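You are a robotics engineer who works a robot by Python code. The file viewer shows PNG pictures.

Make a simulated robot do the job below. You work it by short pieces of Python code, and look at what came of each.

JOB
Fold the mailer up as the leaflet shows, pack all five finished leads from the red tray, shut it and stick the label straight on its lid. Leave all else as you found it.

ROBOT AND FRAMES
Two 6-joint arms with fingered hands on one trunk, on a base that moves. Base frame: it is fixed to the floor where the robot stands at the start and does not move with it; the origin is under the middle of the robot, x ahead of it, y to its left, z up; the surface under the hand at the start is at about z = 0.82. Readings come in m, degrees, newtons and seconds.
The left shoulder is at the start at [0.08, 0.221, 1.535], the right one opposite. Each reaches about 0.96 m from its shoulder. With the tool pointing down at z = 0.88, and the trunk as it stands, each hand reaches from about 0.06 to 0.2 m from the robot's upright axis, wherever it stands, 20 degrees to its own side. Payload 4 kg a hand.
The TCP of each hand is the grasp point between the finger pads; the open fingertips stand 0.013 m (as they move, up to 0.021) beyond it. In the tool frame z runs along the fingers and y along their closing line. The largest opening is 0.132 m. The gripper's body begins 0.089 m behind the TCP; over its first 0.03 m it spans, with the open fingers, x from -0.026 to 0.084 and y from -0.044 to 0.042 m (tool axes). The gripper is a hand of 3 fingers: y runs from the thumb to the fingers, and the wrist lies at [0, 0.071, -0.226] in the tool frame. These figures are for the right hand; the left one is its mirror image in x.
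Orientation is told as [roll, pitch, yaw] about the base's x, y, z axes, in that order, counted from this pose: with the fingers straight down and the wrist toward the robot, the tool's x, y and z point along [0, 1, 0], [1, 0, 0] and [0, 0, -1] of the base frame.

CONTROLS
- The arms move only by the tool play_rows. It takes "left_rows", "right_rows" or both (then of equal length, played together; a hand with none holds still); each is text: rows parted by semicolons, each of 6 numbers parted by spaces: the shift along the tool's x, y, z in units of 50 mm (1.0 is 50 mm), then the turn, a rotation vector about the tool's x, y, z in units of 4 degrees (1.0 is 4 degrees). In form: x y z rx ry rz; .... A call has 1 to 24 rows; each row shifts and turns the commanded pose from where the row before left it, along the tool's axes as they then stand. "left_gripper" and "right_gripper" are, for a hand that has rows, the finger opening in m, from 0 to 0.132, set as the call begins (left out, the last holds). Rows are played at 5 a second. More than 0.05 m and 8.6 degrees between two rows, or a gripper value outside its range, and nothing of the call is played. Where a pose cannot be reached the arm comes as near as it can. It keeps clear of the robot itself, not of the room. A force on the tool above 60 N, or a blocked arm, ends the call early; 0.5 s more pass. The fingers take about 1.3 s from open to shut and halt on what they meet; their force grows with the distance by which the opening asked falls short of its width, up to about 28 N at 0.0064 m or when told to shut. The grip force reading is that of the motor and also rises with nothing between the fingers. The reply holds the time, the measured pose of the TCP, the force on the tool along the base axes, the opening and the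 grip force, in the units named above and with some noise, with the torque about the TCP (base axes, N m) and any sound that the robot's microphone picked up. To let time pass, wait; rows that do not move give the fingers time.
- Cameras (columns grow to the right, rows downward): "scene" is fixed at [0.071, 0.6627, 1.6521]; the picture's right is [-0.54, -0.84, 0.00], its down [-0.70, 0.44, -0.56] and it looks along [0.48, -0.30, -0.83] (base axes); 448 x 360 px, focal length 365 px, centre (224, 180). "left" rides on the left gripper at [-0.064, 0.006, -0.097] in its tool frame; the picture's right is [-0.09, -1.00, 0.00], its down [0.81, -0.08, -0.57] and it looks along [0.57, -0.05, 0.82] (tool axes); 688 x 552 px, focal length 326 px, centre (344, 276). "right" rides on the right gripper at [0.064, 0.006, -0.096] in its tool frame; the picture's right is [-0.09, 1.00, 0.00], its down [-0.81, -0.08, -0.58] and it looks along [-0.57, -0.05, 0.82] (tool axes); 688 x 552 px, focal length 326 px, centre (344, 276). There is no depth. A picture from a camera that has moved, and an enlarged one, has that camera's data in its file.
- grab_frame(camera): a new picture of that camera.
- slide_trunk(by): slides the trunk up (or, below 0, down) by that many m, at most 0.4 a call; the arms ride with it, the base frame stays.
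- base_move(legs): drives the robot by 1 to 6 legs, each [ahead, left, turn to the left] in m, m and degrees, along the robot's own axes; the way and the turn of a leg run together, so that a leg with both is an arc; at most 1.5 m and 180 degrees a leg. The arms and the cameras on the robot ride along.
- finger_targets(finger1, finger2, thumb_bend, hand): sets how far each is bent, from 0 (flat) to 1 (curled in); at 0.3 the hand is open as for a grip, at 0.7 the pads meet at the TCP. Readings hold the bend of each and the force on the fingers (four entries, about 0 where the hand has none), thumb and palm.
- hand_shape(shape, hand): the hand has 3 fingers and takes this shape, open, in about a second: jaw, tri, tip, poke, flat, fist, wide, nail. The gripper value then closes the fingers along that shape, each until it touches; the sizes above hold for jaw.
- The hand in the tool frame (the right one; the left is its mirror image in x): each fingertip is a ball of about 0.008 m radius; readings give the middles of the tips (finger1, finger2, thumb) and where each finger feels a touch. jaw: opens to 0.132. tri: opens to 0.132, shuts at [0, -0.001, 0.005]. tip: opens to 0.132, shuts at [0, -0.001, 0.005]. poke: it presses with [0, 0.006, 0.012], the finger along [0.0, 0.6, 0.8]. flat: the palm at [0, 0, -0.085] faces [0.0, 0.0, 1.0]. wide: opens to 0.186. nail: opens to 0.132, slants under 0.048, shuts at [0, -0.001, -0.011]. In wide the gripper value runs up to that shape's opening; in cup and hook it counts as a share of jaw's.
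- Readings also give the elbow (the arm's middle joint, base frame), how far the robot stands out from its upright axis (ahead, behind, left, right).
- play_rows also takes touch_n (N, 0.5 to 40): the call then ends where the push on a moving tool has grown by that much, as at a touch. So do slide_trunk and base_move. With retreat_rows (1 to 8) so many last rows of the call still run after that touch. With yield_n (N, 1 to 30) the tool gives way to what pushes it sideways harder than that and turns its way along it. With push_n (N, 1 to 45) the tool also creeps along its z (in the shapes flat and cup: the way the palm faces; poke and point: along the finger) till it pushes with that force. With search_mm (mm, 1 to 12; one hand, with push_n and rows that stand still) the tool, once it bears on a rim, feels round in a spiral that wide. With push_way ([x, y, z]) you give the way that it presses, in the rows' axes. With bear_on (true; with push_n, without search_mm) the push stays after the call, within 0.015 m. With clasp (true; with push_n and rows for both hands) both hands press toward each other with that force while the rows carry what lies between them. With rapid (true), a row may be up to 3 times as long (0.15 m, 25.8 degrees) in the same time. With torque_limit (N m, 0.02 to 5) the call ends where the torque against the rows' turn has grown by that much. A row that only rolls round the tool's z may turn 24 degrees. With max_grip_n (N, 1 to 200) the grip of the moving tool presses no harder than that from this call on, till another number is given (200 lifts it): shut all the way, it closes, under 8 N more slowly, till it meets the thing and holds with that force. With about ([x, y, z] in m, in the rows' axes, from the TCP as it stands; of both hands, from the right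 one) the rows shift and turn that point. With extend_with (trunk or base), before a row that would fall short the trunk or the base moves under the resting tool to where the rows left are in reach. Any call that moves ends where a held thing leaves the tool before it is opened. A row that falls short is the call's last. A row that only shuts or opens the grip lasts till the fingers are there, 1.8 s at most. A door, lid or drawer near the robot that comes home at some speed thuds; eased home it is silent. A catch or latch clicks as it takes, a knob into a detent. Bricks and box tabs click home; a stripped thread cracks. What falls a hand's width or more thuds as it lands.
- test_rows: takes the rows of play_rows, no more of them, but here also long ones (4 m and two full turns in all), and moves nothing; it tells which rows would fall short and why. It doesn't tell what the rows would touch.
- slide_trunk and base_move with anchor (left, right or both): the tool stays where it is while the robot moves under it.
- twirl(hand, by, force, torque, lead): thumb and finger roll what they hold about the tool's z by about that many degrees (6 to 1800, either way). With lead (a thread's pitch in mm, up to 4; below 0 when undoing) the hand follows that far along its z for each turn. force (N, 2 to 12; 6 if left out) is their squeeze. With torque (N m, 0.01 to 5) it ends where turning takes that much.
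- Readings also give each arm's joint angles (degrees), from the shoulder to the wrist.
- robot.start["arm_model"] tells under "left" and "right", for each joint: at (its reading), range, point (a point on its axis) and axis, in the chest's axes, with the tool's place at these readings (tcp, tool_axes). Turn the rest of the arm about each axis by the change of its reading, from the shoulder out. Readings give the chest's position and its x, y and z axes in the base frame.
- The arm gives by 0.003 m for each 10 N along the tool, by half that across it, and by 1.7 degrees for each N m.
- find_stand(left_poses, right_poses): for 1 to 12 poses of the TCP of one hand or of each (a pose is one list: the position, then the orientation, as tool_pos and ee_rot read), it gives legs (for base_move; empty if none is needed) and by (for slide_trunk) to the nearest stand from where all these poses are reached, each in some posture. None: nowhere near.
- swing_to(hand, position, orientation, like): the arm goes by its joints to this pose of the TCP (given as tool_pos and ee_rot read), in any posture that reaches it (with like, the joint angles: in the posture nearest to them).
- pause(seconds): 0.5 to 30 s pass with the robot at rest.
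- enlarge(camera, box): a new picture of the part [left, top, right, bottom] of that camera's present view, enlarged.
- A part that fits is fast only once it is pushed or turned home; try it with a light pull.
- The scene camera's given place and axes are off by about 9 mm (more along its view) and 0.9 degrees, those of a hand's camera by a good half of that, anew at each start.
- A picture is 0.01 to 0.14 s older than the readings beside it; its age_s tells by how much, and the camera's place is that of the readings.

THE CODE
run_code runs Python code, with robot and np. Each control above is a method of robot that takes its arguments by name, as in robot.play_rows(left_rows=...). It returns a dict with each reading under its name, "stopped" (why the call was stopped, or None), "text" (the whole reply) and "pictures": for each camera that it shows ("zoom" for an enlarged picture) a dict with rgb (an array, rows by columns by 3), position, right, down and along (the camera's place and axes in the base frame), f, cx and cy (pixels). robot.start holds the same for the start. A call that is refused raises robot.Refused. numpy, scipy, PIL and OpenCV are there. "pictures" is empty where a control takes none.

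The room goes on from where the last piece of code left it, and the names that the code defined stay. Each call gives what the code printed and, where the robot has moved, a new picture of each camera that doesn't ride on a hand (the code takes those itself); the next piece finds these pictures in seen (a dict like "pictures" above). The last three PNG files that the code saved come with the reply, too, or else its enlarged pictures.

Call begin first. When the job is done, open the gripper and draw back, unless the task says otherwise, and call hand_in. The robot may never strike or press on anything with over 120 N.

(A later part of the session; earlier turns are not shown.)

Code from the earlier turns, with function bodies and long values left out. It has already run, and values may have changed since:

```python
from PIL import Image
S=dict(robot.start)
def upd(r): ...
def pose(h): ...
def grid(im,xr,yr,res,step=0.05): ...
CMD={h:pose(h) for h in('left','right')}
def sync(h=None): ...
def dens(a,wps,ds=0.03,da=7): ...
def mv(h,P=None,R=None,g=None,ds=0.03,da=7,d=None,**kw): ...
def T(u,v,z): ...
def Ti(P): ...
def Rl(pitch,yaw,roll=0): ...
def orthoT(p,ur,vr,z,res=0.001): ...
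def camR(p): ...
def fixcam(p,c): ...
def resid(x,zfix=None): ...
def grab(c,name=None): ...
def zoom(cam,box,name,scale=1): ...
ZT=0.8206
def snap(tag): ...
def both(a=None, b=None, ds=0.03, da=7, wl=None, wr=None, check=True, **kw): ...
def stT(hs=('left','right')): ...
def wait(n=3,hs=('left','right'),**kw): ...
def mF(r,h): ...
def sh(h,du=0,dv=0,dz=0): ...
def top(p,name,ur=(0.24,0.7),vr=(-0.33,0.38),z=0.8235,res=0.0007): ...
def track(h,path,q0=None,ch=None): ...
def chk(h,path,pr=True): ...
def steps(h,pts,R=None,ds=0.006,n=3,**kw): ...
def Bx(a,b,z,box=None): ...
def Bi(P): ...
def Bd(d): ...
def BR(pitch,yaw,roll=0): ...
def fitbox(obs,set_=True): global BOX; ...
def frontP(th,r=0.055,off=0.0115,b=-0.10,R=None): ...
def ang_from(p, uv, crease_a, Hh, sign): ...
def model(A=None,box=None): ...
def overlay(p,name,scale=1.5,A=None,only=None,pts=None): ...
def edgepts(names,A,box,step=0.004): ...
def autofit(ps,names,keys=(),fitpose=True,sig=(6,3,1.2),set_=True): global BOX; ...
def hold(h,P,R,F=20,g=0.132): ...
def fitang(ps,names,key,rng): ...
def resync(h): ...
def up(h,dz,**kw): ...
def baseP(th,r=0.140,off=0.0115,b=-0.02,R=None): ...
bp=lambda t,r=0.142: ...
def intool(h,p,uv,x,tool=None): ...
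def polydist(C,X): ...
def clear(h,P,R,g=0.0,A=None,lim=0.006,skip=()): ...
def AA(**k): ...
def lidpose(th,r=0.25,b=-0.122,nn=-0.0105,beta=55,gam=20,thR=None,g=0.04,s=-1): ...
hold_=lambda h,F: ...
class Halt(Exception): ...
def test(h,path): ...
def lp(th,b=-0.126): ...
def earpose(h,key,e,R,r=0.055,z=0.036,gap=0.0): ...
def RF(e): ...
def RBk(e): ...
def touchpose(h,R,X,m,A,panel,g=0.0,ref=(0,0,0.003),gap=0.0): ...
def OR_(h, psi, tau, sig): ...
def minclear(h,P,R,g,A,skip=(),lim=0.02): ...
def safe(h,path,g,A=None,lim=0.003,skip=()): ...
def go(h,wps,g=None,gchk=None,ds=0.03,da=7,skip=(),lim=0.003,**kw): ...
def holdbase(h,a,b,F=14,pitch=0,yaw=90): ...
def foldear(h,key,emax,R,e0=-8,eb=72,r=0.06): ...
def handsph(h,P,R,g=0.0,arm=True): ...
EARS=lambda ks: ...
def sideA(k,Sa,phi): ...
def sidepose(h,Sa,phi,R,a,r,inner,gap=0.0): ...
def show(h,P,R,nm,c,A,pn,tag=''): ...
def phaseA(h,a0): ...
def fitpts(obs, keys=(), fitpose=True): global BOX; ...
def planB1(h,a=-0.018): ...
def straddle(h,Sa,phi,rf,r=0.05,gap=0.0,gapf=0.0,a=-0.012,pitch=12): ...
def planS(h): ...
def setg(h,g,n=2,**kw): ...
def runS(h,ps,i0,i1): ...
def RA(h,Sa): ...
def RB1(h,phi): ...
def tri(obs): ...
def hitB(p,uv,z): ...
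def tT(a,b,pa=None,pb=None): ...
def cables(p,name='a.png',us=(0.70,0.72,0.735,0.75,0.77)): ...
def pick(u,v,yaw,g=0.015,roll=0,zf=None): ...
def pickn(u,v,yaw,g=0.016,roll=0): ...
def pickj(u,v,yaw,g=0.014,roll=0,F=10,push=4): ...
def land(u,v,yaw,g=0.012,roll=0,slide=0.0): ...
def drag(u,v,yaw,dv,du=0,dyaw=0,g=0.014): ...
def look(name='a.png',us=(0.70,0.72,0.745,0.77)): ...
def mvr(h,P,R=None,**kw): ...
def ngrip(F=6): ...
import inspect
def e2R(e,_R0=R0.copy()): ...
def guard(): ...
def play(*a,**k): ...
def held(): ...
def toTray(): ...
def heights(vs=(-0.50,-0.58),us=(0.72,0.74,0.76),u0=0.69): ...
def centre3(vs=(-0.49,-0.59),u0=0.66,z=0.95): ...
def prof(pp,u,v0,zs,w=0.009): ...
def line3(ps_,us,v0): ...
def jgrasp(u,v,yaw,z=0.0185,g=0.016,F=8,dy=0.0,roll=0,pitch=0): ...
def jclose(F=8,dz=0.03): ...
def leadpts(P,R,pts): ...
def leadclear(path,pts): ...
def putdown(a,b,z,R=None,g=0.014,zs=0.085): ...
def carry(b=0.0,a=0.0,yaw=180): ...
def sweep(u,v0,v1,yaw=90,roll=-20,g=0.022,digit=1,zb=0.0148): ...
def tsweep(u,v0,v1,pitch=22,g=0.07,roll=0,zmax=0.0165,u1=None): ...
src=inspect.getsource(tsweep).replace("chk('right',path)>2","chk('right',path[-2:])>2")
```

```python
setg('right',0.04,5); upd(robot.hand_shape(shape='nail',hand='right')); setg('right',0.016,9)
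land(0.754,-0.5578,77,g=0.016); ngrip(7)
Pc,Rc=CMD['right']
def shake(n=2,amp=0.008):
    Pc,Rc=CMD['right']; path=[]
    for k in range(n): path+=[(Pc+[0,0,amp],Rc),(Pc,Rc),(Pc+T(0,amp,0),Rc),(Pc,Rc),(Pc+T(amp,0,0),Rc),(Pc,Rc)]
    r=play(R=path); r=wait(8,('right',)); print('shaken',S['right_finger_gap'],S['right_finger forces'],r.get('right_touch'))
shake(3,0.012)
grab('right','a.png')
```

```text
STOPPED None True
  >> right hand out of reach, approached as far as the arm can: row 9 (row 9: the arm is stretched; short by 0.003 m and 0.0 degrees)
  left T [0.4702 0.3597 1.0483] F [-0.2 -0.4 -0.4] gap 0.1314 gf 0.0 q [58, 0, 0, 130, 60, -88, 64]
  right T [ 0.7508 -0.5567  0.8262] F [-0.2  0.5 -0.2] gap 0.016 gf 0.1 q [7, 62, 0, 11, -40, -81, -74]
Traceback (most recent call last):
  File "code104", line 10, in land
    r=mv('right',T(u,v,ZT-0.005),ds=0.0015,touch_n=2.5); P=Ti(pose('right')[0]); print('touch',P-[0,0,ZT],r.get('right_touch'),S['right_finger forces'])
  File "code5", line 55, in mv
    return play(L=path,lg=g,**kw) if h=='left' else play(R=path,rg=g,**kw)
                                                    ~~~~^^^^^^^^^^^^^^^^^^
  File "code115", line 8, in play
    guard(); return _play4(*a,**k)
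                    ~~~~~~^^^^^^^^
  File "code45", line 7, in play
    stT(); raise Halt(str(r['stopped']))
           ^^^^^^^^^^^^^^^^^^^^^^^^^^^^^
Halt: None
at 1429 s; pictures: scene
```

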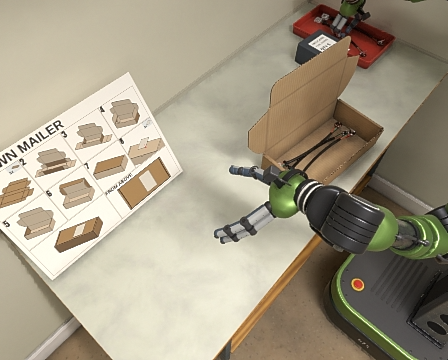

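```python
resync('right'); mv('right',d=[0,0,0.06],ds=0.01)
upd(robot.slide_trunk(by=-0.025)); resync('right'); sync('left'); stT(); print(S['chest'] if 'chest' in S else [k for k in S if 'chest' in k])
land(0.754,-0.5578,77,g=0.016); ngrip(7)
def shake(n=2,amp=0.008):
    Pc,Rc=CMD['right']; path=[]
    for k in range(n): path+=[(Pc+[0,0,amp],Rc),(Pc,Rc),(Pc+T(0,amp,0),Rc),(Pc,Rc),(Pc+T(-amp,0,0),Rc),(Pc,Rc)]
    r=play(R=path); r=wait(8,('right',)); print('shaken',S['right_finger_gap'],S['right_finger forces'],r.get('right_touch'))
shake(3,0.012)
grab('right','a.png')
```

```text
left T [0.4701 0.3594 1.0247] F [-1.1 -0.1  0.3] gap 0.1314 gf 0.0 q [58, 0, 0, 130, 60, -88, 64]
  right T [ 0.7506 -0.5566  0.8621] F [ 0.3  1.  -0.1] gap 0.016 gf 0.1 q [7, 52, 0, 41, -40, -96, -86]
['chest position', 'chest axes']
  STOPPED stopped in row 13 (right hand): the force on the tool changed by as much as was asked; the commanded pose now lies on the row's line, as far along as the tool got False
touch [ 0.7556 -0.5574  0.0022] [None, None, [-0.001, -0.0152, -0.0025]] [0.0, 0.0, 0.1, 0.1, 1.4, 0.0]
press [ 0.7538 -0.5572  0.002 ] [None, None, [-0.0007, -0.0149, -0.0021]] [0.1, 0.0, 0.0, 0.1, 3.2, 0.1]
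grip 0.0046 5.9 [1.3, 2.2, 0.0, 0.0, 6.0, 0.0] [[0.0119, 0.0042, -0.009], [-0.012, 0.0016, -0.0086], [-0.0004, -0.0061, -0.0073]] [[0.0117, 0.0107, -0.0109], [-0.0114, 0.0094, -0.0108], [-0.0003, -0.011, -0.0131]]
lifted 0.0039 [1.3, 1.4, 0.1, 0.1, 2.7, 0.0] [ 0.05 -0.14 -0.35] [[0.0113, 0.0034, -0.0077], [-0.0125, 0.0021, -0.0072], [-0.0004, -0.0041, -0.0076]]
  STOPPED stopped in row 4 (right hand): the held thing left the tool; the commanded pose is now the measured one False
shaken 0.0 [0.0, 0.1, 0.0, 0.1, 0.0, 0.0] None
at 1450 s; pictures: scene, b.png, a.png
```

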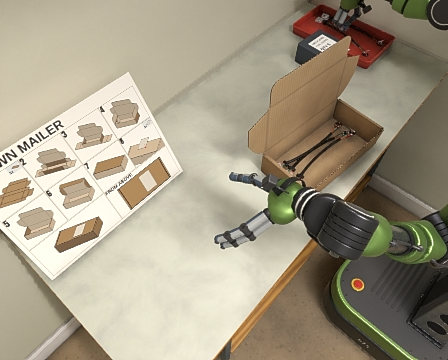

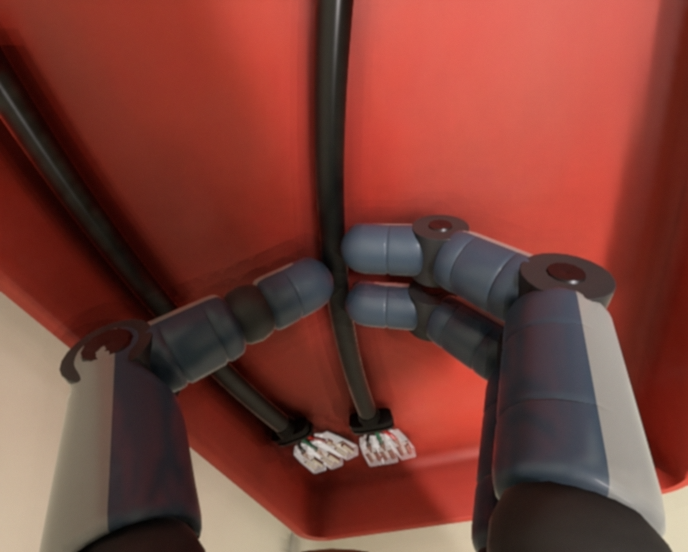

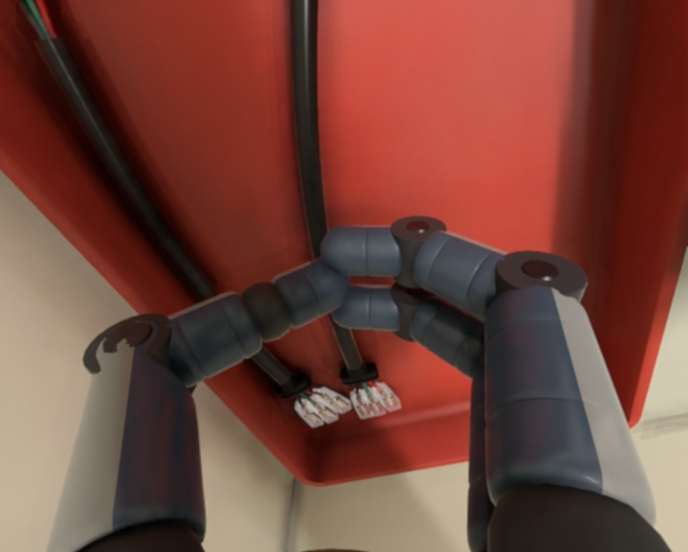

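```python
setg('right',0.04,6,max_grip_n=200); resync('right')
def lookn(name='a.png',us=(0.70,0.72,0.745,0.77),u=0.65):
    mv('right',T(u,-0.56,0.91),Rl(0,92),g=0.10,max_grip_n=200); wait(5,('right',)); pp=grab('right'); cables(pp,name,us); return pp
pp=lookn('b.png',us=(0.70,0.73,0.745,0.76,0.79))
```

```text
0.7 [(-0.5494, 0.0072), (-0.6234, 0.0072)]
0.73 [(-0.4232, 0.0068), (-0.559, 0.0072), (-0.6256, 0.0068)]
0.745 [(-0.5628, 0.0068), (-0.6256, 0.0068), (-0.6942, 0.0112)]
0.76 [(-0.5658, 0.0064), (-0.6256, 0.0068)]
0.79 [(-0.4224, 0.0052), (-0.5704, 0.006), (-0.6232, 0.0076)]
at 1457 s; pictures: scene, b.png
```

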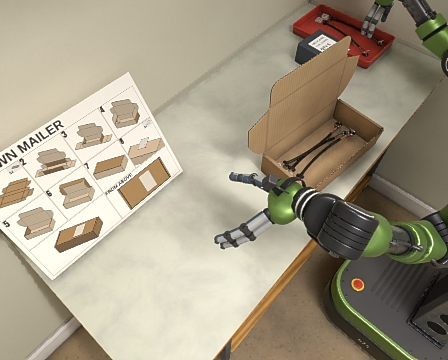

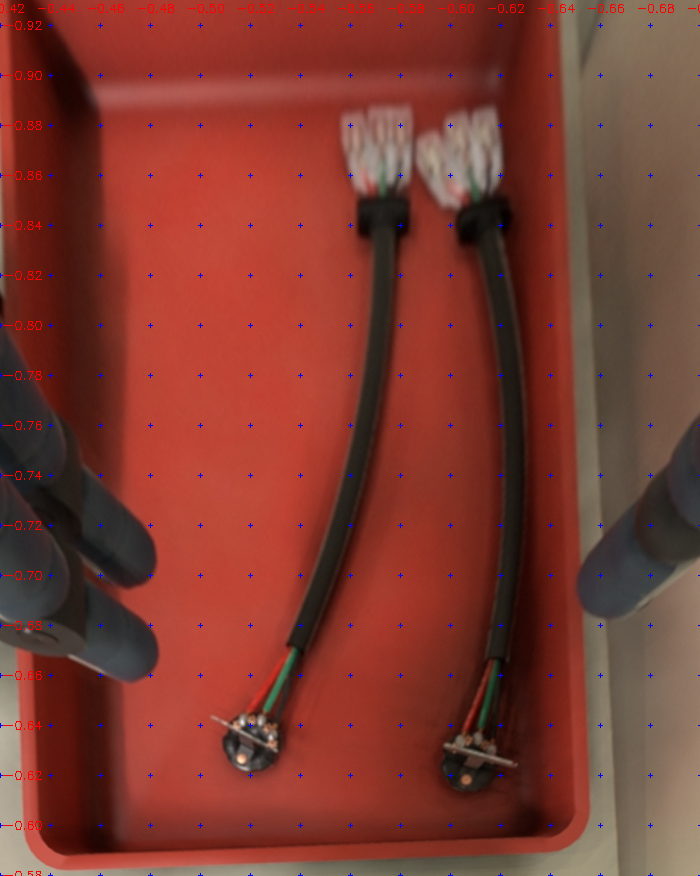

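```python
def prop(u,v,yaw,vr=-0.545):
    setg('right',0.016,9)
    land(u,v,yaw,g=0.016); ngrip(6); assert held()
    r=mv('right',T(u-0.004,v,ZT+0.04),Rl(-8,yaw),ds=0.002,da=1.0); assert held()
    r=mv('right',T(0.674,vr,ZT+0.04),Rl(-8,90),ds=0.003,da=1.0); assert held()
    r=mv('right',T(0.674,vr,ZT+0.0245),ds=0.0015); held(); grab('right','a.png')
    setg('right',0.016,6); mvr('right',T(0.674,vr,ZT+0.08),ds=0.006)
    setg('right',0.04,5,max_grip_n=200); upd(robot.hand_shape(shape='jaw',hand='right')); resync('right')
prop(0.750,-0.564,78)
mv('right',T(0.62,-0.55,0.925),Rl(0,92),g=0.10); wait(4,('right',)); pp=grab('right','b.png'); zoom('scene',[290,0,410,80],'c.png',1)
```

```text
STOPPED stopped in row 13 (right hand): the force on the tool changed by as much as was asked; the commanded pose now lies on the row's line, as far along as the tool got False
touch [ 0.7489 -0.565   0.0029] [None, None, [0.0003, -0.0155, -0.0013]] [0.0, 0.0, 0.0, 0.0, 0.8, 0.0]
press [ 0.7483 -0.5652  0.0027] [None, None, [0.0007, -0.0147, -0.0022]] [0.0, 0.0, 0.0, 0.0, 4.4, 0.0]
grip 0.004 4.9 [2.7, 2.6, 0.0, 0.1, 5.0, 0.0] [[0.011, 0.0032, -0.0078], [-0.0118, 0.0034, -0.0081], [-0.0002, -0.0043, -0.0086]] [[0.0116, 0.0084, -0.0113], [-0.0128, 0.0102, -0.0105], [0.0001, -0.0102, -0.0129]]
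lifted 0.0039 [1.9, 1.7, 0.0, 0.0, 3.6, 0.0] [-0.27  0.09 -0.18] [[0.0121, 0.003, -0.0082], [-0.0125, 0.0037, -0.0083], [0.0001, -0.0037, -0.0086]]
  gap 0.0039 [1.9, 1.7, 0.0, 0.0, 3.6, 0.0]
  gap 0.0039 [1.9, 1.8, 0.1, 0.0, 3.6, 0.0]
  STOPPED stopped in row 20 (right hand): the held thing left the tool; the commanded pose is now the measured one False
  gap 0.0 [0.1, 0.1, 0.1, 0.0, 0.0, 0.0]
Traceback (most recent call last):
  File "code146", line 9, in <module>
    prop(0.750,-0.564,78)
    ~~~~^^^^^^^^^^^^^^^^^
  File "code146", line 5, in prop
    r=mv('right',T(0.674,vr,ZT+0.04),Rl(-8,90),ds=0.003,da=1.0); assert held()
                                                                        ~~~~^^
AssertionError
at 1481 s; pictures: scene, b.png
```

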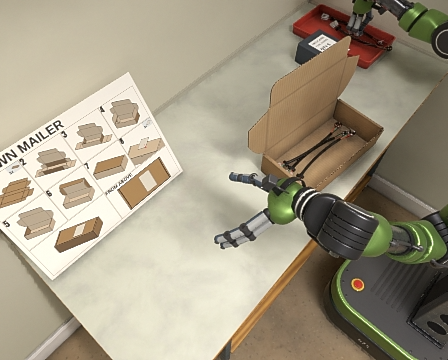

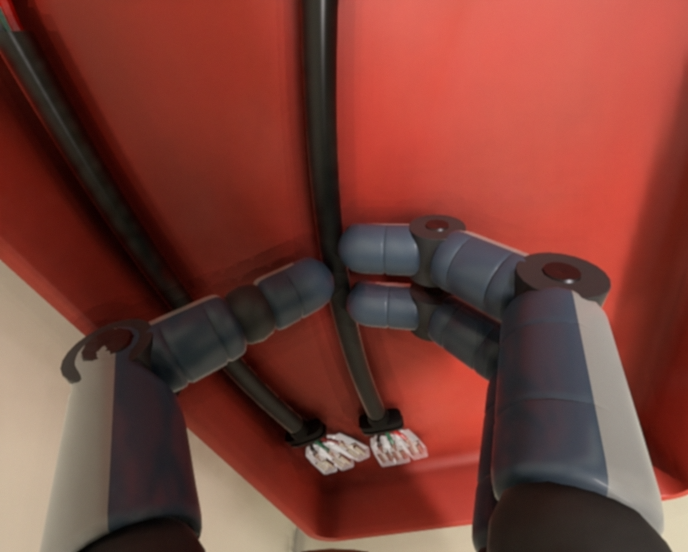

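```python
resync('right'); stT(('right',)); mvr('right',CMD['right'][0]+[0,0,0.04],ds=0.008)
setg('right',0.04,5,max_grip_n=200); upd(robot.hand_shape(shape='jaw',hand='right')); resync('right')
mv('right',T(0.62,-0.55,0.915),Rl(3,92),g=0.10,soft=True); wait(6,('right',)); pp=grab('right','b.png'); zoom('scene',[290,0,410,80],'c.png',1)
```

```text
right T [ 0.6929 -0.5504  0.8583] F [ 0.4 -0.1 -0.4] gap 0.0 gf 5.7 q [7, 42, 0, 59, -41, -102, -103]
at 1489 s; pictures: scene, b.png, c.png
```

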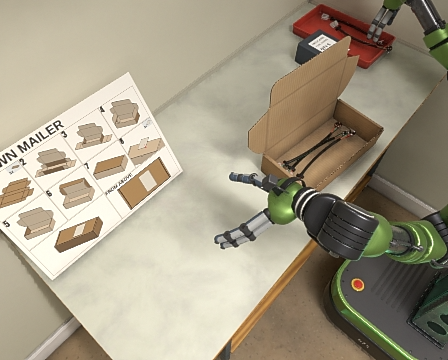

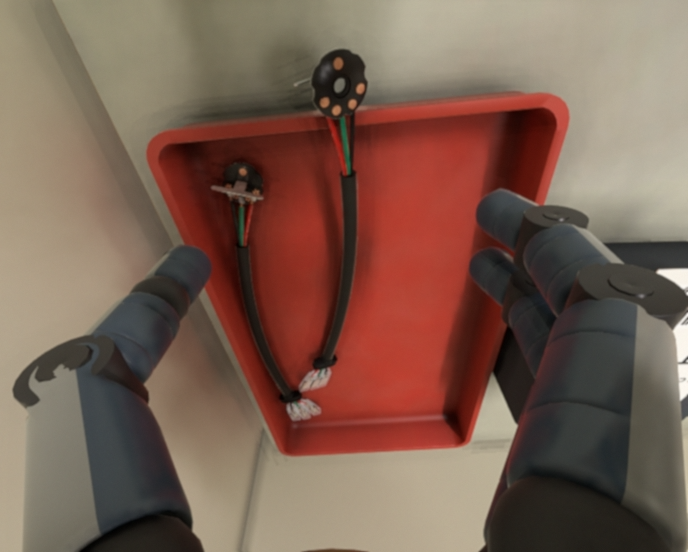

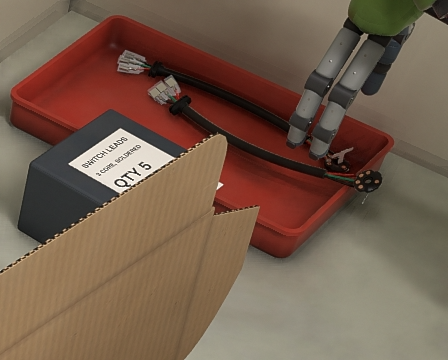

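```python
def two(u=0.62,vs=(-0.51,-0.59),z=0.91):
    ps_=[]
    for vv in vs:
        mv('right',T(u,vv,z),Rl(5,92),g=0.13,max_grip_n=200); wait(5,('right',)); ps_.append(grab('right'))
    return ps_
pq=two()
ims_=[]
for pp in pq:
    ur=(0.55,0.85);vr=(-0.64,-0.48)
    ims_.append(grid(orthoT(pp,ur,vr,ZT+0.02,0.0004),ur,vr,0.0004,0.02)); print(Ti(pp['position']))
Image.fromarray(np.hstack(ims_)).save('a.png')
```

```text
[ 0.5515 -0.5056  1.0033]
[ 0.5503 -0.5853  1.0045]
at 1493 s; pictures: scene, a.png
```

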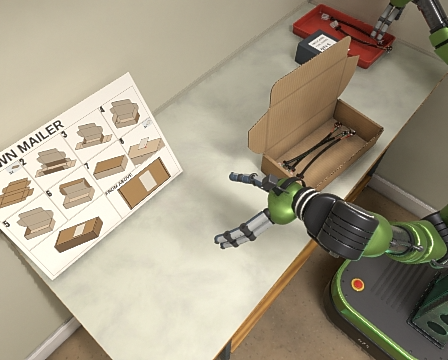

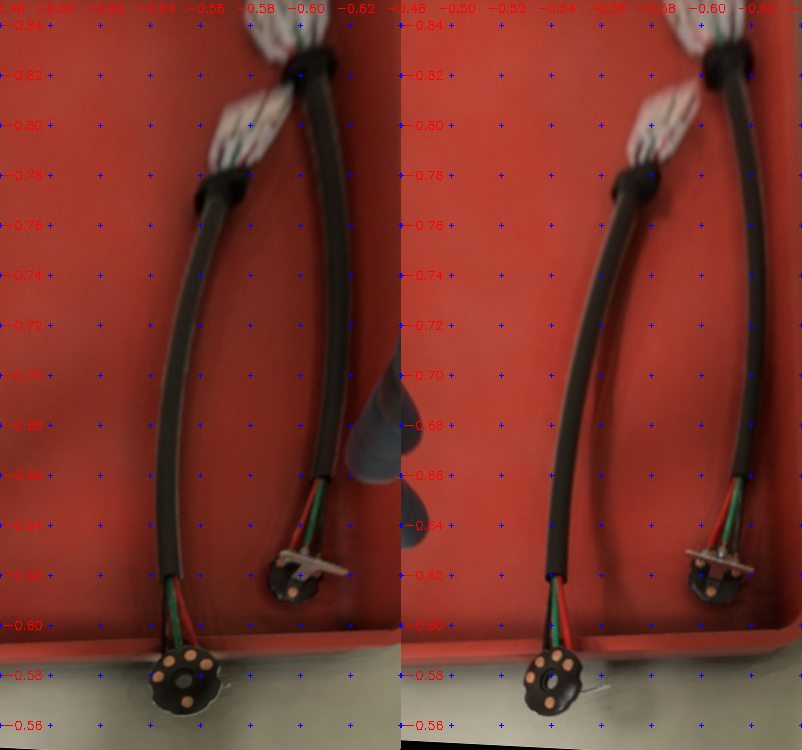

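```python
r=jgrasp(0.682,-0.5482,82.5,z=0.0225,g=0.02,pitch=-9)
jclose(9,0.04)
```

```text
[ 0.6831 -0.5478  0.0236] None [0.1, 0.1, 0.1, 0.0, 0.1, 0.0]
grip 0.0045 [5.1, 4.1, 0.0, 0.1, 9.4, 0.0] [[0.0106, 0.0038, 0.0042], [-0.0123, 0.0045, 0.0025], [0.0, -0.0046, 0.003]] [[0.012, 0.0093, 0.0054], [-0.0117, 0.0109, 0.005], [-0.0004, -0.0118, 0.003]]
lifted 0.0045 [5.0, 4.2, 0.0, 0.0, 9.3, 0.0] [ 0.06  0.19 -0.33] [[0.0119, 0.0044, 0.0039], [-0.0114, 0.0054, 0.0031], [-0.0003, -0.004, 0.0026]]
at 1510 s; pictures: scene, a.png, b.png
```

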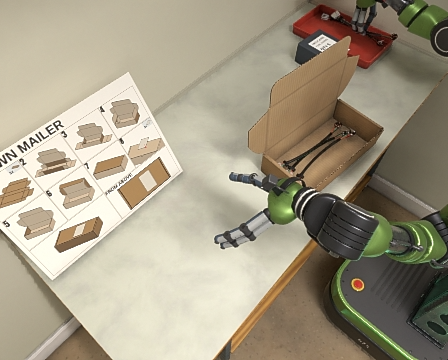

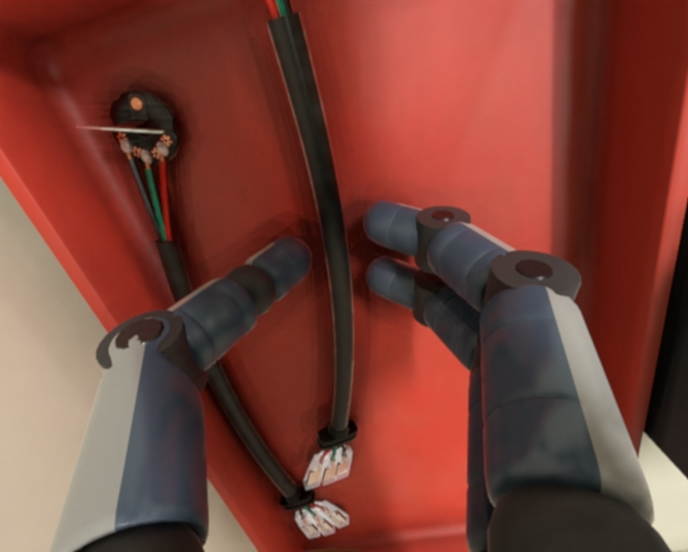

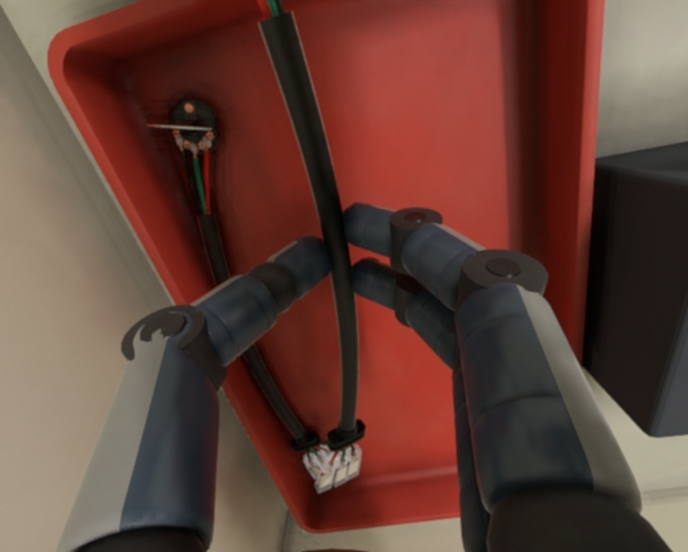

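```python
mv('right',d=[0,0,0.02],ds=0.006); upd(robot.slide_trunk(by=0.025)); resync('right'); sync('left'); assert held()
mv('right',T(0.68,-0.548,0.935),Rl(0,92),ds=0.008,da=2); assert held()
carry(-0.011,0.0)
wait(2,('right',)); grab('right','a.png'); zoom('scene',[240,60,420,210],'b.png',1)
```

```text
gap 0.0043 [4.8, 4.1, 0.0, 0.0, 8.8, 0.1]
  gap 0.0043 [4.7, 4.1, 0.1, 0.1, 8.9, 0.1]
  gap 0.0043 [4.6, 4.6, 0.1, 0.0, 9.1, 0.0]
  gap 0.0043 [4.5, 4.7, 0.0, 0.0, 9.0, 0.1]
  gap 0.0043 [4.6, 4.6, 0.0, 0.0, 9.1, 0.0]
  gap 0.0043 [4.5, 4.6, 0.0, 0.1, 9.1, 0.0]
  gap 0.0044 [4.5, 4.5, 0.1, 0.1, 8.7, 0.1]
  gap 0.0044 [4.4, 4.2, 0.0, 0.0, 8.7, 0.0]
  gap 0.0044 [4.4, 4.3, 0.0, 0.1, 8.6, 0.1]
at 1531 s; pictures: scene, a.png, b.png
```

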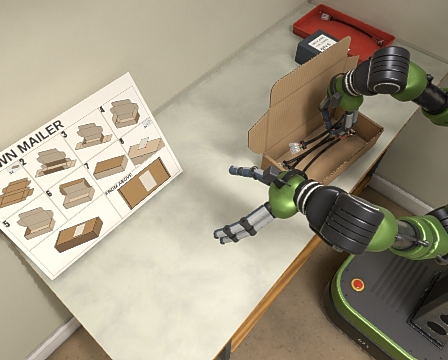

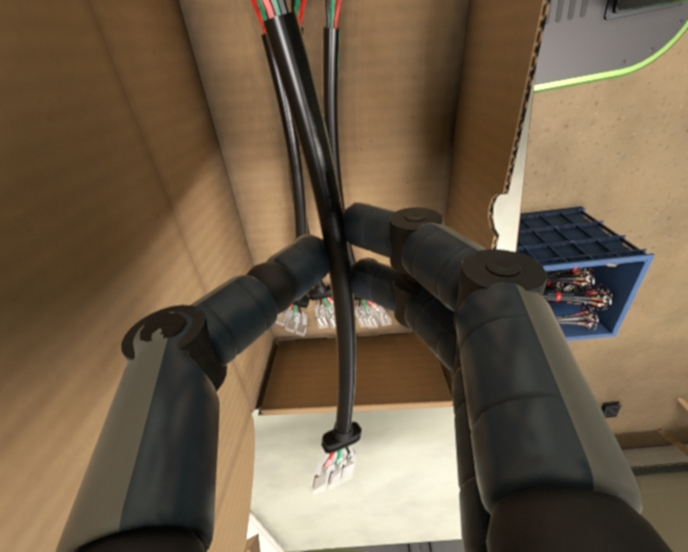

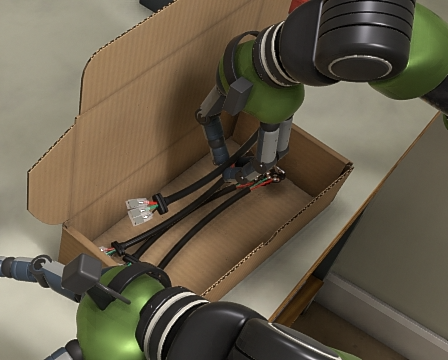

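```python
p=putdown(0.0,-0.011,0.030,BR(0,176))
```

```text
gap 0.0044 [4.5, 4.2, 0.0, 0.0, 8.6, 0.0]
None [-0.0014 -0.0119  0.0283] [[0.0109, 0.0032, 0.0022], [-0.0124, 0.004, 0.0029], [-0.0005, -0.0043, 0.0026]]
  gap 0.0043 [3.0, 4.2, 0.0, 0.1, 7.2, 0.1]
None
at 1542 s; pictures: scene, c.png, a.png, b.png
```

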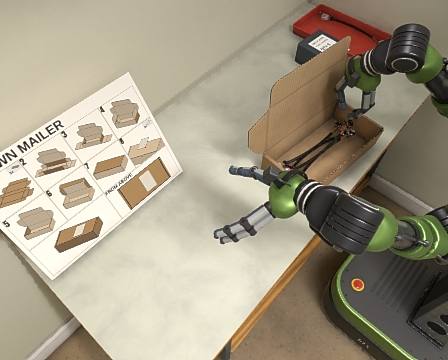

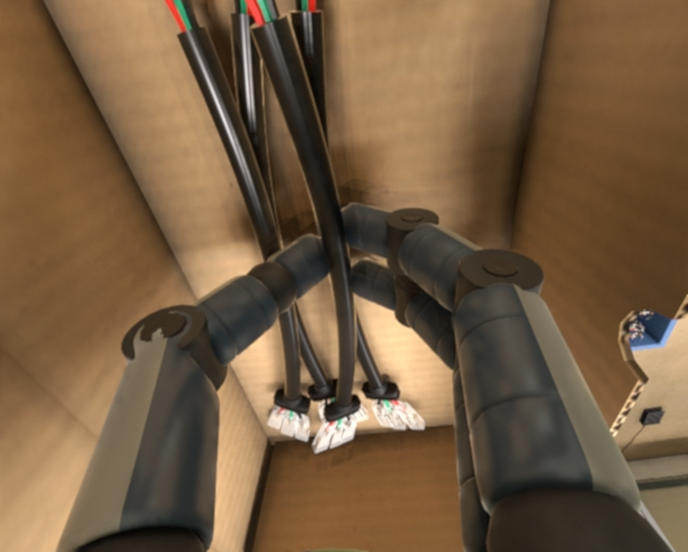

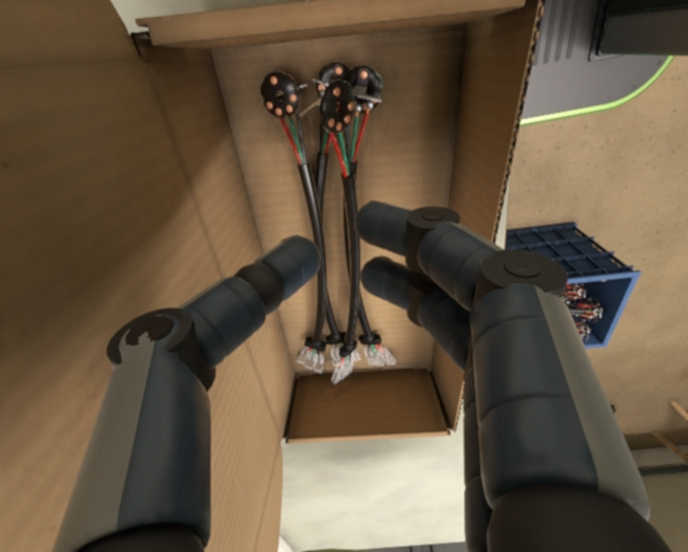

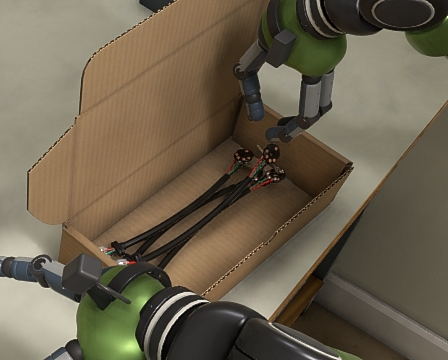

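```python
toTray()
mv('right',T(0.65,-0.56,0.94),Rl(5,92)); upd(robot.slide_trunk(by=-0.02)); resync('right'); sync('left')
pp=lookn('b.png',us=(0.675,0.69,0.745,0.79))
mv('right',T(0.66,-0.58,0.91),Rl(30,50)); mv('right',T(0.68,-0.61,0.90),Rl(38,15),soft=True); stT(('right',))
```

```text
0.675 [(-0.475, 0.0056), (-0.6182, 0.008)]
0.69 [(-0.6204, 0.0068)]
0.745 [(-0.6242, 0.0072), (-0.6874, 0.0064), (-0.6956, 0.0084)]
0.79 [(-0.6216, 0.0076)]
  right T [ 0.68   -0.6093  0.899 ] F [-0.3  0.2 -0.7] gap 0.1024 gf 0.0 q [20, 26, 0, 92, -10, -115, -35]
at 1557 s; pictures: scene, b.png
```

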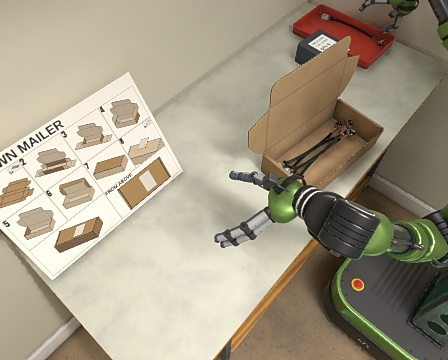

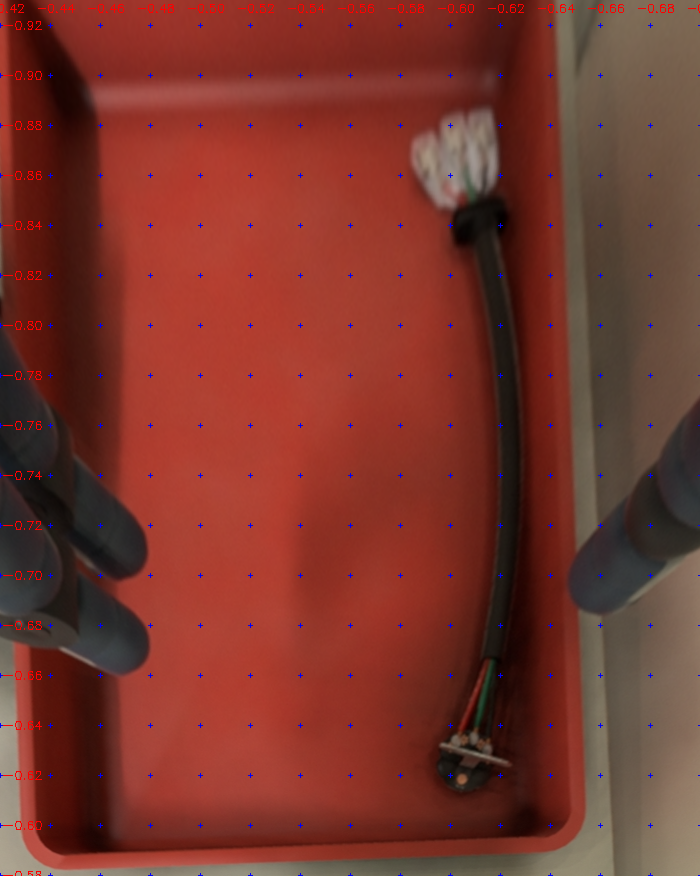

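```python
def tsweep(u,v0,v1,pitch=35,g=0.06,roll=0,yaw=0,zmax=0.021,u1=None):
    R=Rl(pitch,yaw,roll); setg('right',g,5,max_grip_n=200); off=R@np.array(S['right_fingertips'][2])
    path=dens(CMD['right'],[(T(u,v0,ZT+0.055)-off,R)],0.02,7); assert chk('right',path[-1:])>0; play(R=path); wait(2,('right',)); resync('right')
    mv('right',T(u,v0,ZT+0.028)-off,R,ds=0.002,touch_n=4); wait(2,('right',)); grab('right','a.png')
    r=mv('right',T(u,v0,ZT+0.0125)-off,ds=0.001,touch_n=2.5); z=Ti(pose('right')[0]+off)[2]-ZT; print('ball',Ti(pose('right')[0]+off)-[0,0,ZT],r.get('right_touch'))
    if z>zmax: 
        mvr('right',CMD['right'][0]+T(0,0,0.05),ds=0.008); return False
    r=mvr('right',T(u,v0+0.006,ZT+0.0148)-off,ds=0.001,touch_n=4); print(Ti(pose('right')[0]+off)-[0,0,ZT],r.get('right_touch'))
    r=mvr('right',T(u if u1 is None else u1,v1,ZT+0.015)-off,ds=0.002,touch_n=3); print(Ti(pose('right')[0]+off),S['right_ft_force'],S['right_finger forces'])
    mvr('right',CMD['right'][0]+T(0,-np.sign(v1-v0)*0.003,0.04),ds=0.008); resync('right'); return True
resync('right')
print(tsweep(0.68,-0.6275,-0.585,pitch=38,g=0.06))
grab('right','b.png')
```

```text
right min margin -0.2 end q [  22.   33.    0.   81.   -1. -115.  -22.]
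Traceback (most recent call last):
  File "code153", line 12, in <module>
    print(tsweep(0.68,-0.6275,-0.585,pitch=38,g=0.06))
          ~~~~~~^^^^^^^^^^^^^^^^^^^^^^^^^^^^^^^^^^^^^
  File "code153", line 3, in tsweep
    path=dens(CMD['right'],[(T(u,v0,ZT+0.055)-off,R)],0.02,7); assert chk('right',path[-1:])>0; play(R=path); wait(2,('right',)); resync('right')
                                                                      ^^^^^^^^^^^^^^^^^^^^^^^^
AssertionError
at 1559 s; pictures: scene
```

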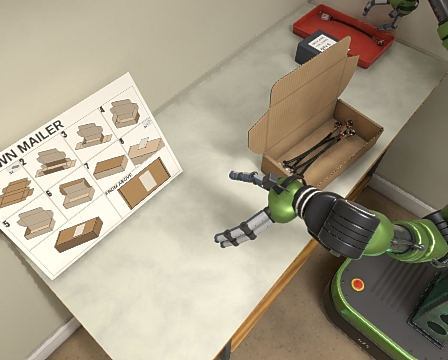

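```python
upd(robot.slide_trunk(by=0.05)); resync('right'); sync('left'); print(S['chest position'])
print(tsweep(0.68,-0.6275,-0.585,pitch=36,g=0.06))
grab('right','b.png')
```

```text
[0.0763, -0.1855, 1.368]
right min margin 5.5 end q [  22.   32.    0.   74.   -2. -109.  -22.]
  STOPPED stopped in row 9 (right hand): the force on the tool changed by as much as was asked; the commanded pose now lies on the row's line, as far along as the tool got False
  STOPPED stopped in row 4 (right hand): the force on the tool changed by as much as was asked; the commanded pose now lies on the row's line, as far along as the tool got False
ball [ 0.6813 -0.6284  0.0454] [None, None, [-0.005, -0.0425, 0.0137]]
False
at 1571 s; pictures: scene, a.png, b.png
```

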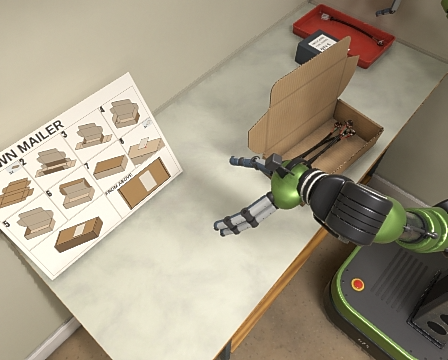

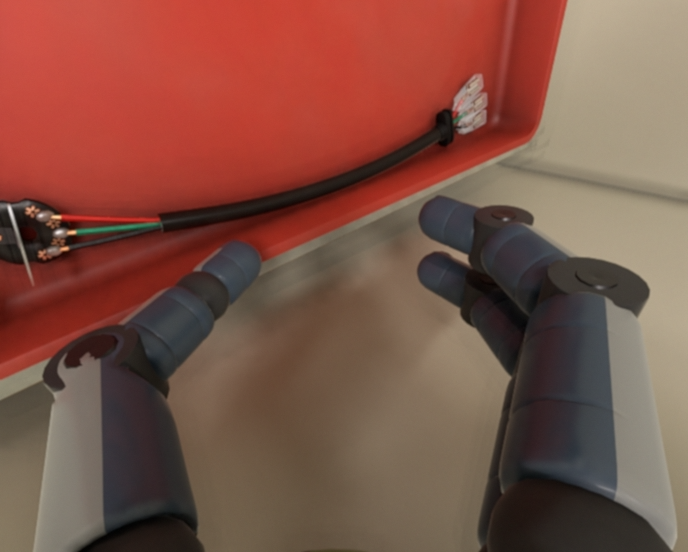

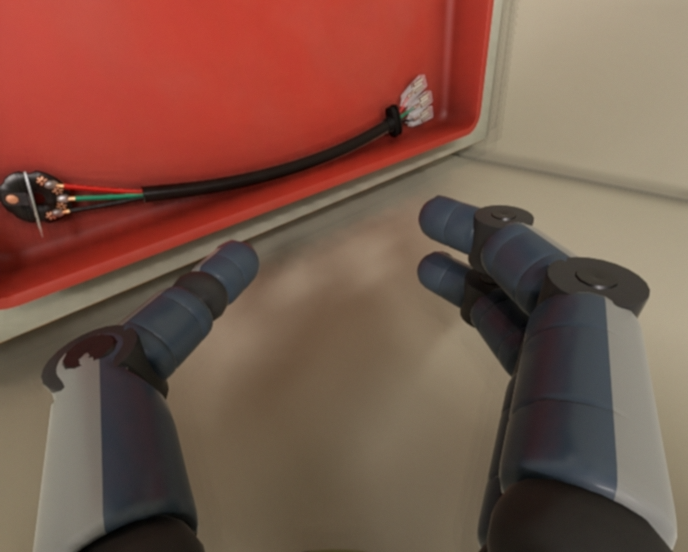

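```python
upd(robot.slide_trunk(by=0.04)); resync('right'); sync('left')
R_=Rl(22,0,-12); setg('right',0.09,5); off=R_@np.array(S['right_fingertips'][2])
u_=0.664
path=dens(CMD['right'],[(T(u_,-0.619,ZT+0.07)-off,R_),(T(u_,-0.619,ZT+0.032)-off,R_)],0.02,7); chk('right',path); chk('right',[(T(u_,-0.58,ZT+0.013)-off,R_)])
play(R=path[:-2]); wait(2,('right',)); resync('right')
r=mv('right',T(u_,-0.620,ZT+0.030)-off,R_,ds=0.002,touch_n=3); print(Ti(pose('right')[0]+off)-[0,0,ZT],r.get('right_touch'))
r=mv('right',T(u_,-0.6262,ZT+0.024)-off,R_,ds=0.001,touch_n=3); print(Ti(pose('right')[0]+off)-[0,0,ZT],r.get('right_touch'))
grab('right','a.png')
r=mv('right',T(u_,-0.6262,ZT+0.0135)-off,R_,ds=0.001,touch_n=3); print(Ti(pose('right')[0]+off)-[0,0,ZT],r.get('right_touch'))
grab('right','b.png')
```

```text
right min margin 0.5 end q [  15.   39.    0.   52.  -16. -105.  -14.]
right min margin 10.7 end q [  11.   38.    0.   51.  -15. -104.  -10.]
[ 0.6648 -0.62    0.029 ] None
[ 0.6659 -0.6255  0.0255] [None, None, [-0.0082, -0.0555, 0.006]]
  STOPPED stopped in row 11 (right hand): the force on the tool changed by as much as was asked; the commanded pose now lies on the row's line, as far along as the tool got False
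[ 0.6652 -0.625   0.0173] [None, None, [0.001, -0.0539, 0.0083]]
at 1587 s; pictures: scene, a.png, b.png
```

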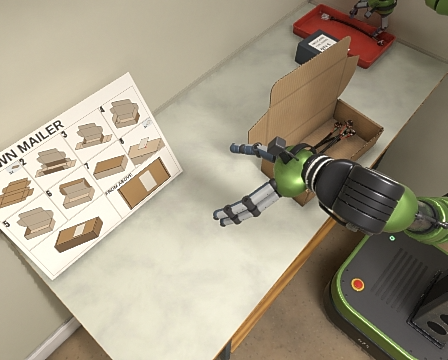

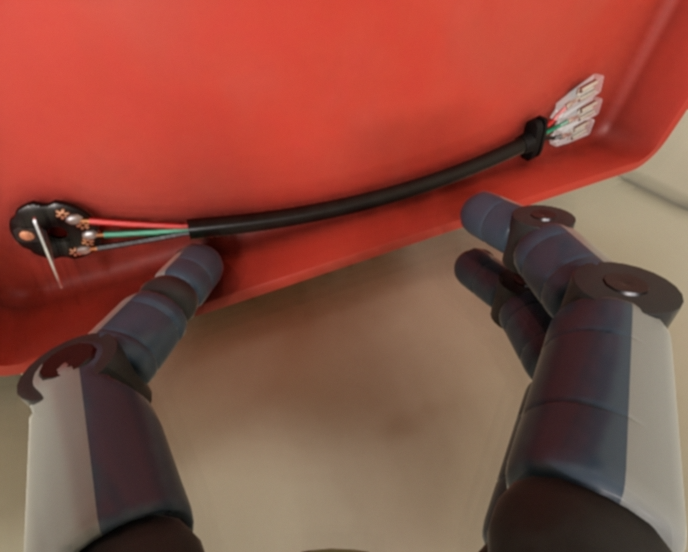

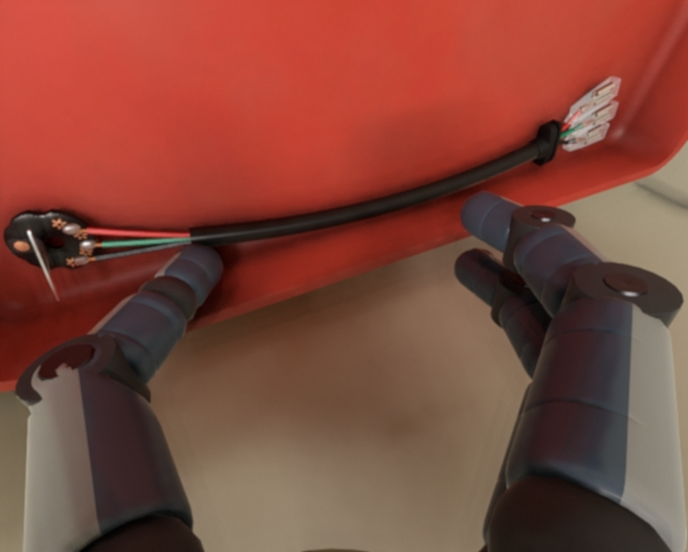

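```python
sync('right')
r=mvr('right',T(u_,-0.620,ZT+0.0165)-off,R_,ds=0.001,touch_n=3); print(Ti(pose('right')[0]+off)-[0,0,ZT],r.get('right_touch'),S['right_finger forces'])
r=mvr('right',T(u_,-0.612,ZT+0.0152)-off,R_,ds=0.001,touch_n=3); print(Ti(pose('right')[0]+off)-[0,0,ZT],r.get('right_touch'),S['right_finger forces'])
grab('right','a.png')
r=mvr('right',T(u_+0.004,-0.57,ZT+0.0152)-off,R_,ds=0.002,touch_n=3); print(Ti(pose('right')[0]+off)-[0,0,ZT],r.get('right_touch'),S['right_finger forces'])
mvr('right',CMD['right'][0]+T(0,-0.003,0.045),ds=0.008); resync('right')
grab('right','b.png')
```

```text
[ 0.6637 -0.6226  0.0162] [None, None, [0.0044, -0.0541, 0.0084]] [0.0, 0.0, 0.0, 0.0, 3.7, 0.0]
  STOPPED stopped in row 9 (right hand): the force on the tool changed by as much as was asked; the commanded pose now lies on the row's line, as far along as the tool got False
[ 0.6643 -0.6145  0.0163] [None, None, [0.0031, -0.0545, 0.0088]] [0.0, 0.0, 0.0, 0.0, 3.7, 0.1]
  STOPPED stopped in row 6 (right hand): the force on the tool changed by as much as was asked; the commanded pose now lies on the row's line, as far along as the tool got False
[ 0.6644 -0.6068  0.0157] [None, None, [0.0063, -0.0526, 0.0088]] [0.0, 0.0, 0.0, 0.0, 1.0, 0.1]
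at 1596 s; pictures: scene, a.png, b.png
```

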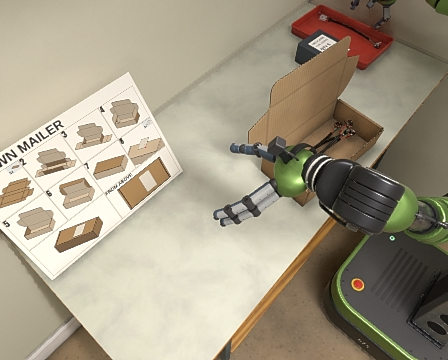

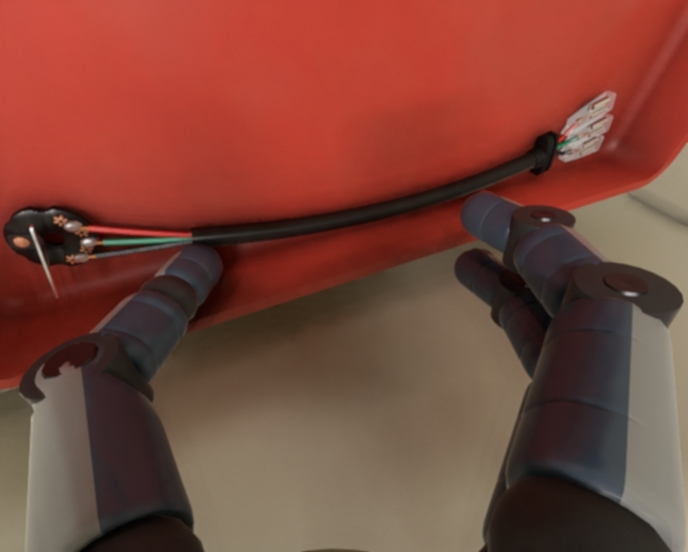

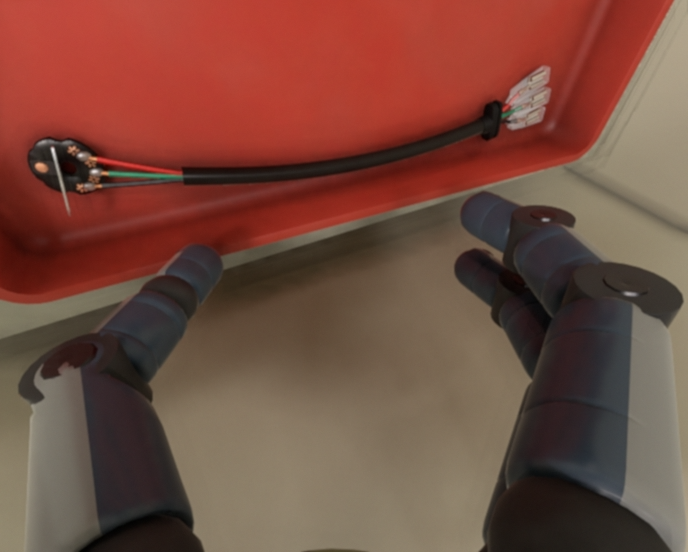

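```python
mv('right',T(0.66,-0.58,0.92),Rl(20,50))
pp=lookn('b.png',us=(0.675,0.69,0.72,0.745,0.79),u=0.64)
s0=robot.start['pictures']['scene']['rgb']; s1=grab('scene')['rgb']
Image.fromarray(np.hstack([s0[0:90,280:410],s1[0:90,280:410]])).resize((1300,450),Image.BICUBIC).save('a.png')
```

```text
0.675 [(-0.4664, 0.0124), (-0.6004, 0.0068), (-0.6626, 0.0056)]
0.69 [(-0.4704, 0.0076), (-0.6034, 0.0064)]
0.72 [(-0.4238, 0.008), (-0.6078, 0.0072)]
0.745 [(-0.6092, 0.0068), (-0.661, 0.0064), (-0.695, 0.0096)]
0.79 [(-0.6086, 0.0064)]
at 1601 s; pictures: scene, b.png, a.png
```

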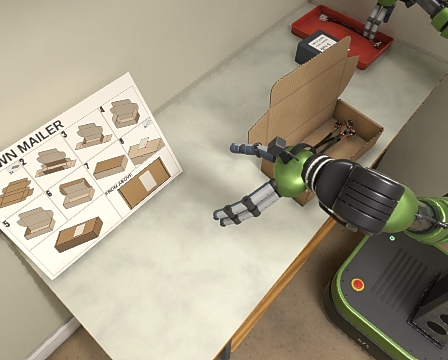

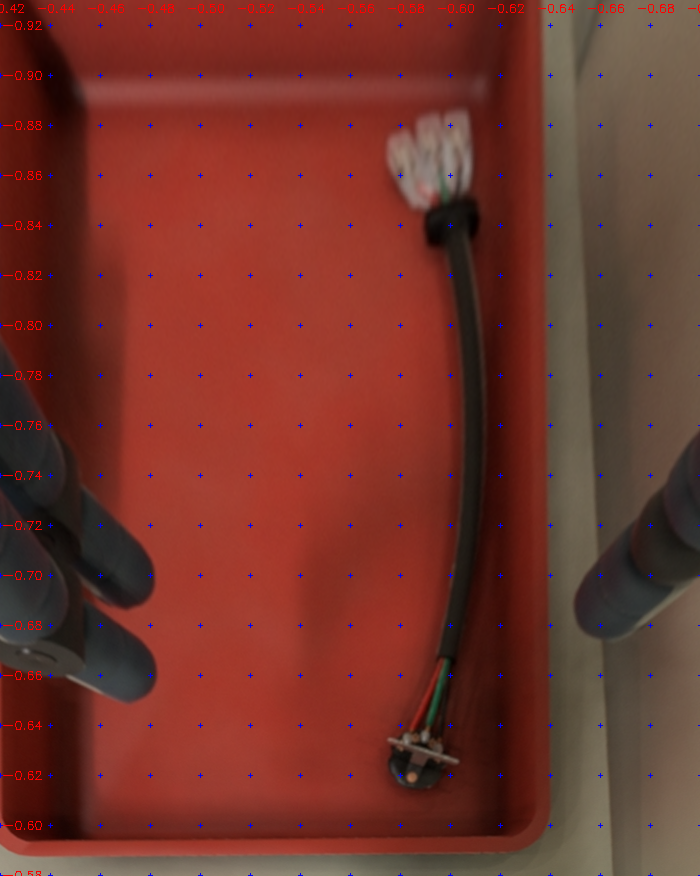

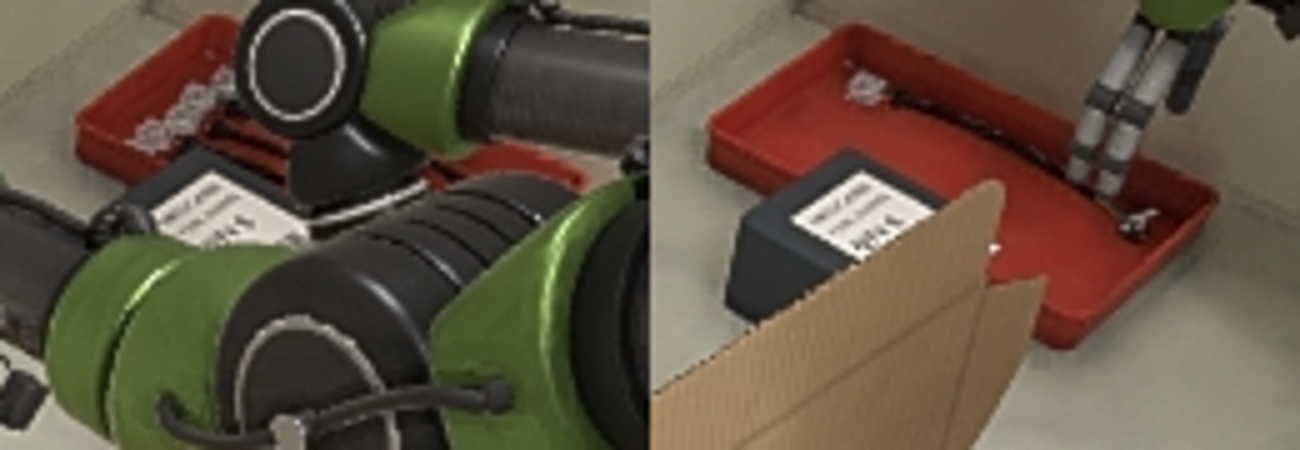

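```python
def ts2(u,v0,v1,R_,g,u1=None):
    setg('right',g,5); off=R_@np.array(S['right_fingertips'][2])
    mv('right',T(u,v0+0.004,ZT+0.06)-off,R_,ds=0.02,soft=True); wait(2,('right',)); resync('right')
    r=mv('right',T(u,v0+0.003,ZT+0.030)-off,R_,ds=0.002,touch_n=3)
    r=mv('right',T(u,v0,ZT+0.024)-off,R_,ds=0.001,touch_n=3)
    r=mv('right',T(u,v0,ZT+0.0125)-off,R_,ds=0.001,touch_n=1.8); z=Ti(pose('right')[0]+off)[2]-ZT; print(Ti(pose('right')[0]+off)-[0,0,ZT],r.get('right_touch'))
    if z<0.0156:
        sync('right'); r=mvr('right',CMD['right'][0]+[0,0,0.0012]); r=wait(2,('right',)); print('raised',Ti(pose('right')[0]+off)-[0,0,ZT],S['right_finger forces'])
        for k in range(4):
            r=mvr('right',CMD['right'][0]+T(0,(v1-v0)/4,0),ds=0.002,touch_n=3); print(Ti(pose('right')[0]+off)-[0,0,ZT],r.get('right_touch'),S['right_finger forces'])
            if S['right_finger forces'][4]>1.5: break
    grab('right','a.png')
    mvr('right',CMD['right'][0]+T(0,-0.002,0.045),ds=0.008); resync('right')
mv('right',T(0.66,-0.58,0.91),Rl(22,50))
ts2(0.672,-0.6125,-0.555,Rl(22,0,-12),0.09)
grab('right','b.png')
```

```text
STOPPED stopped in row 12 (right hand): the force on the tool changed by as much as was asked; the commanded pose now lies on the row's line, as far along as the tool got False
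[ 0.6701 -0.6124  0.0139] None
raised [ 0.6703 -0.6116  0.0144] [0.1, 0.1, 0.0, 0.0, 0.1, 0.0]
[ 0.6696 -0.5981  0.0151] [None, None, [0.0074, -0.0542, 0.0078]] [0.0, 0.0, 0.0, 0.1, 0.4, 0.1]
[ 0.6689 -0.5834  0.015 ] [None, None, [0.0068, -0.0532, 0.0092]] [0.0, 0.0, 0.0, 0.0, 0.9, 0.0]
[ 0.6704 -0.5679  0.0139] [None, None, [0.0066, -0.0564, 0.0123]] [0.0, 0.1, 0.0, 0.0, 2.0, 0.0]
at 1626 s; pictures: scene, a.png, b.png
```

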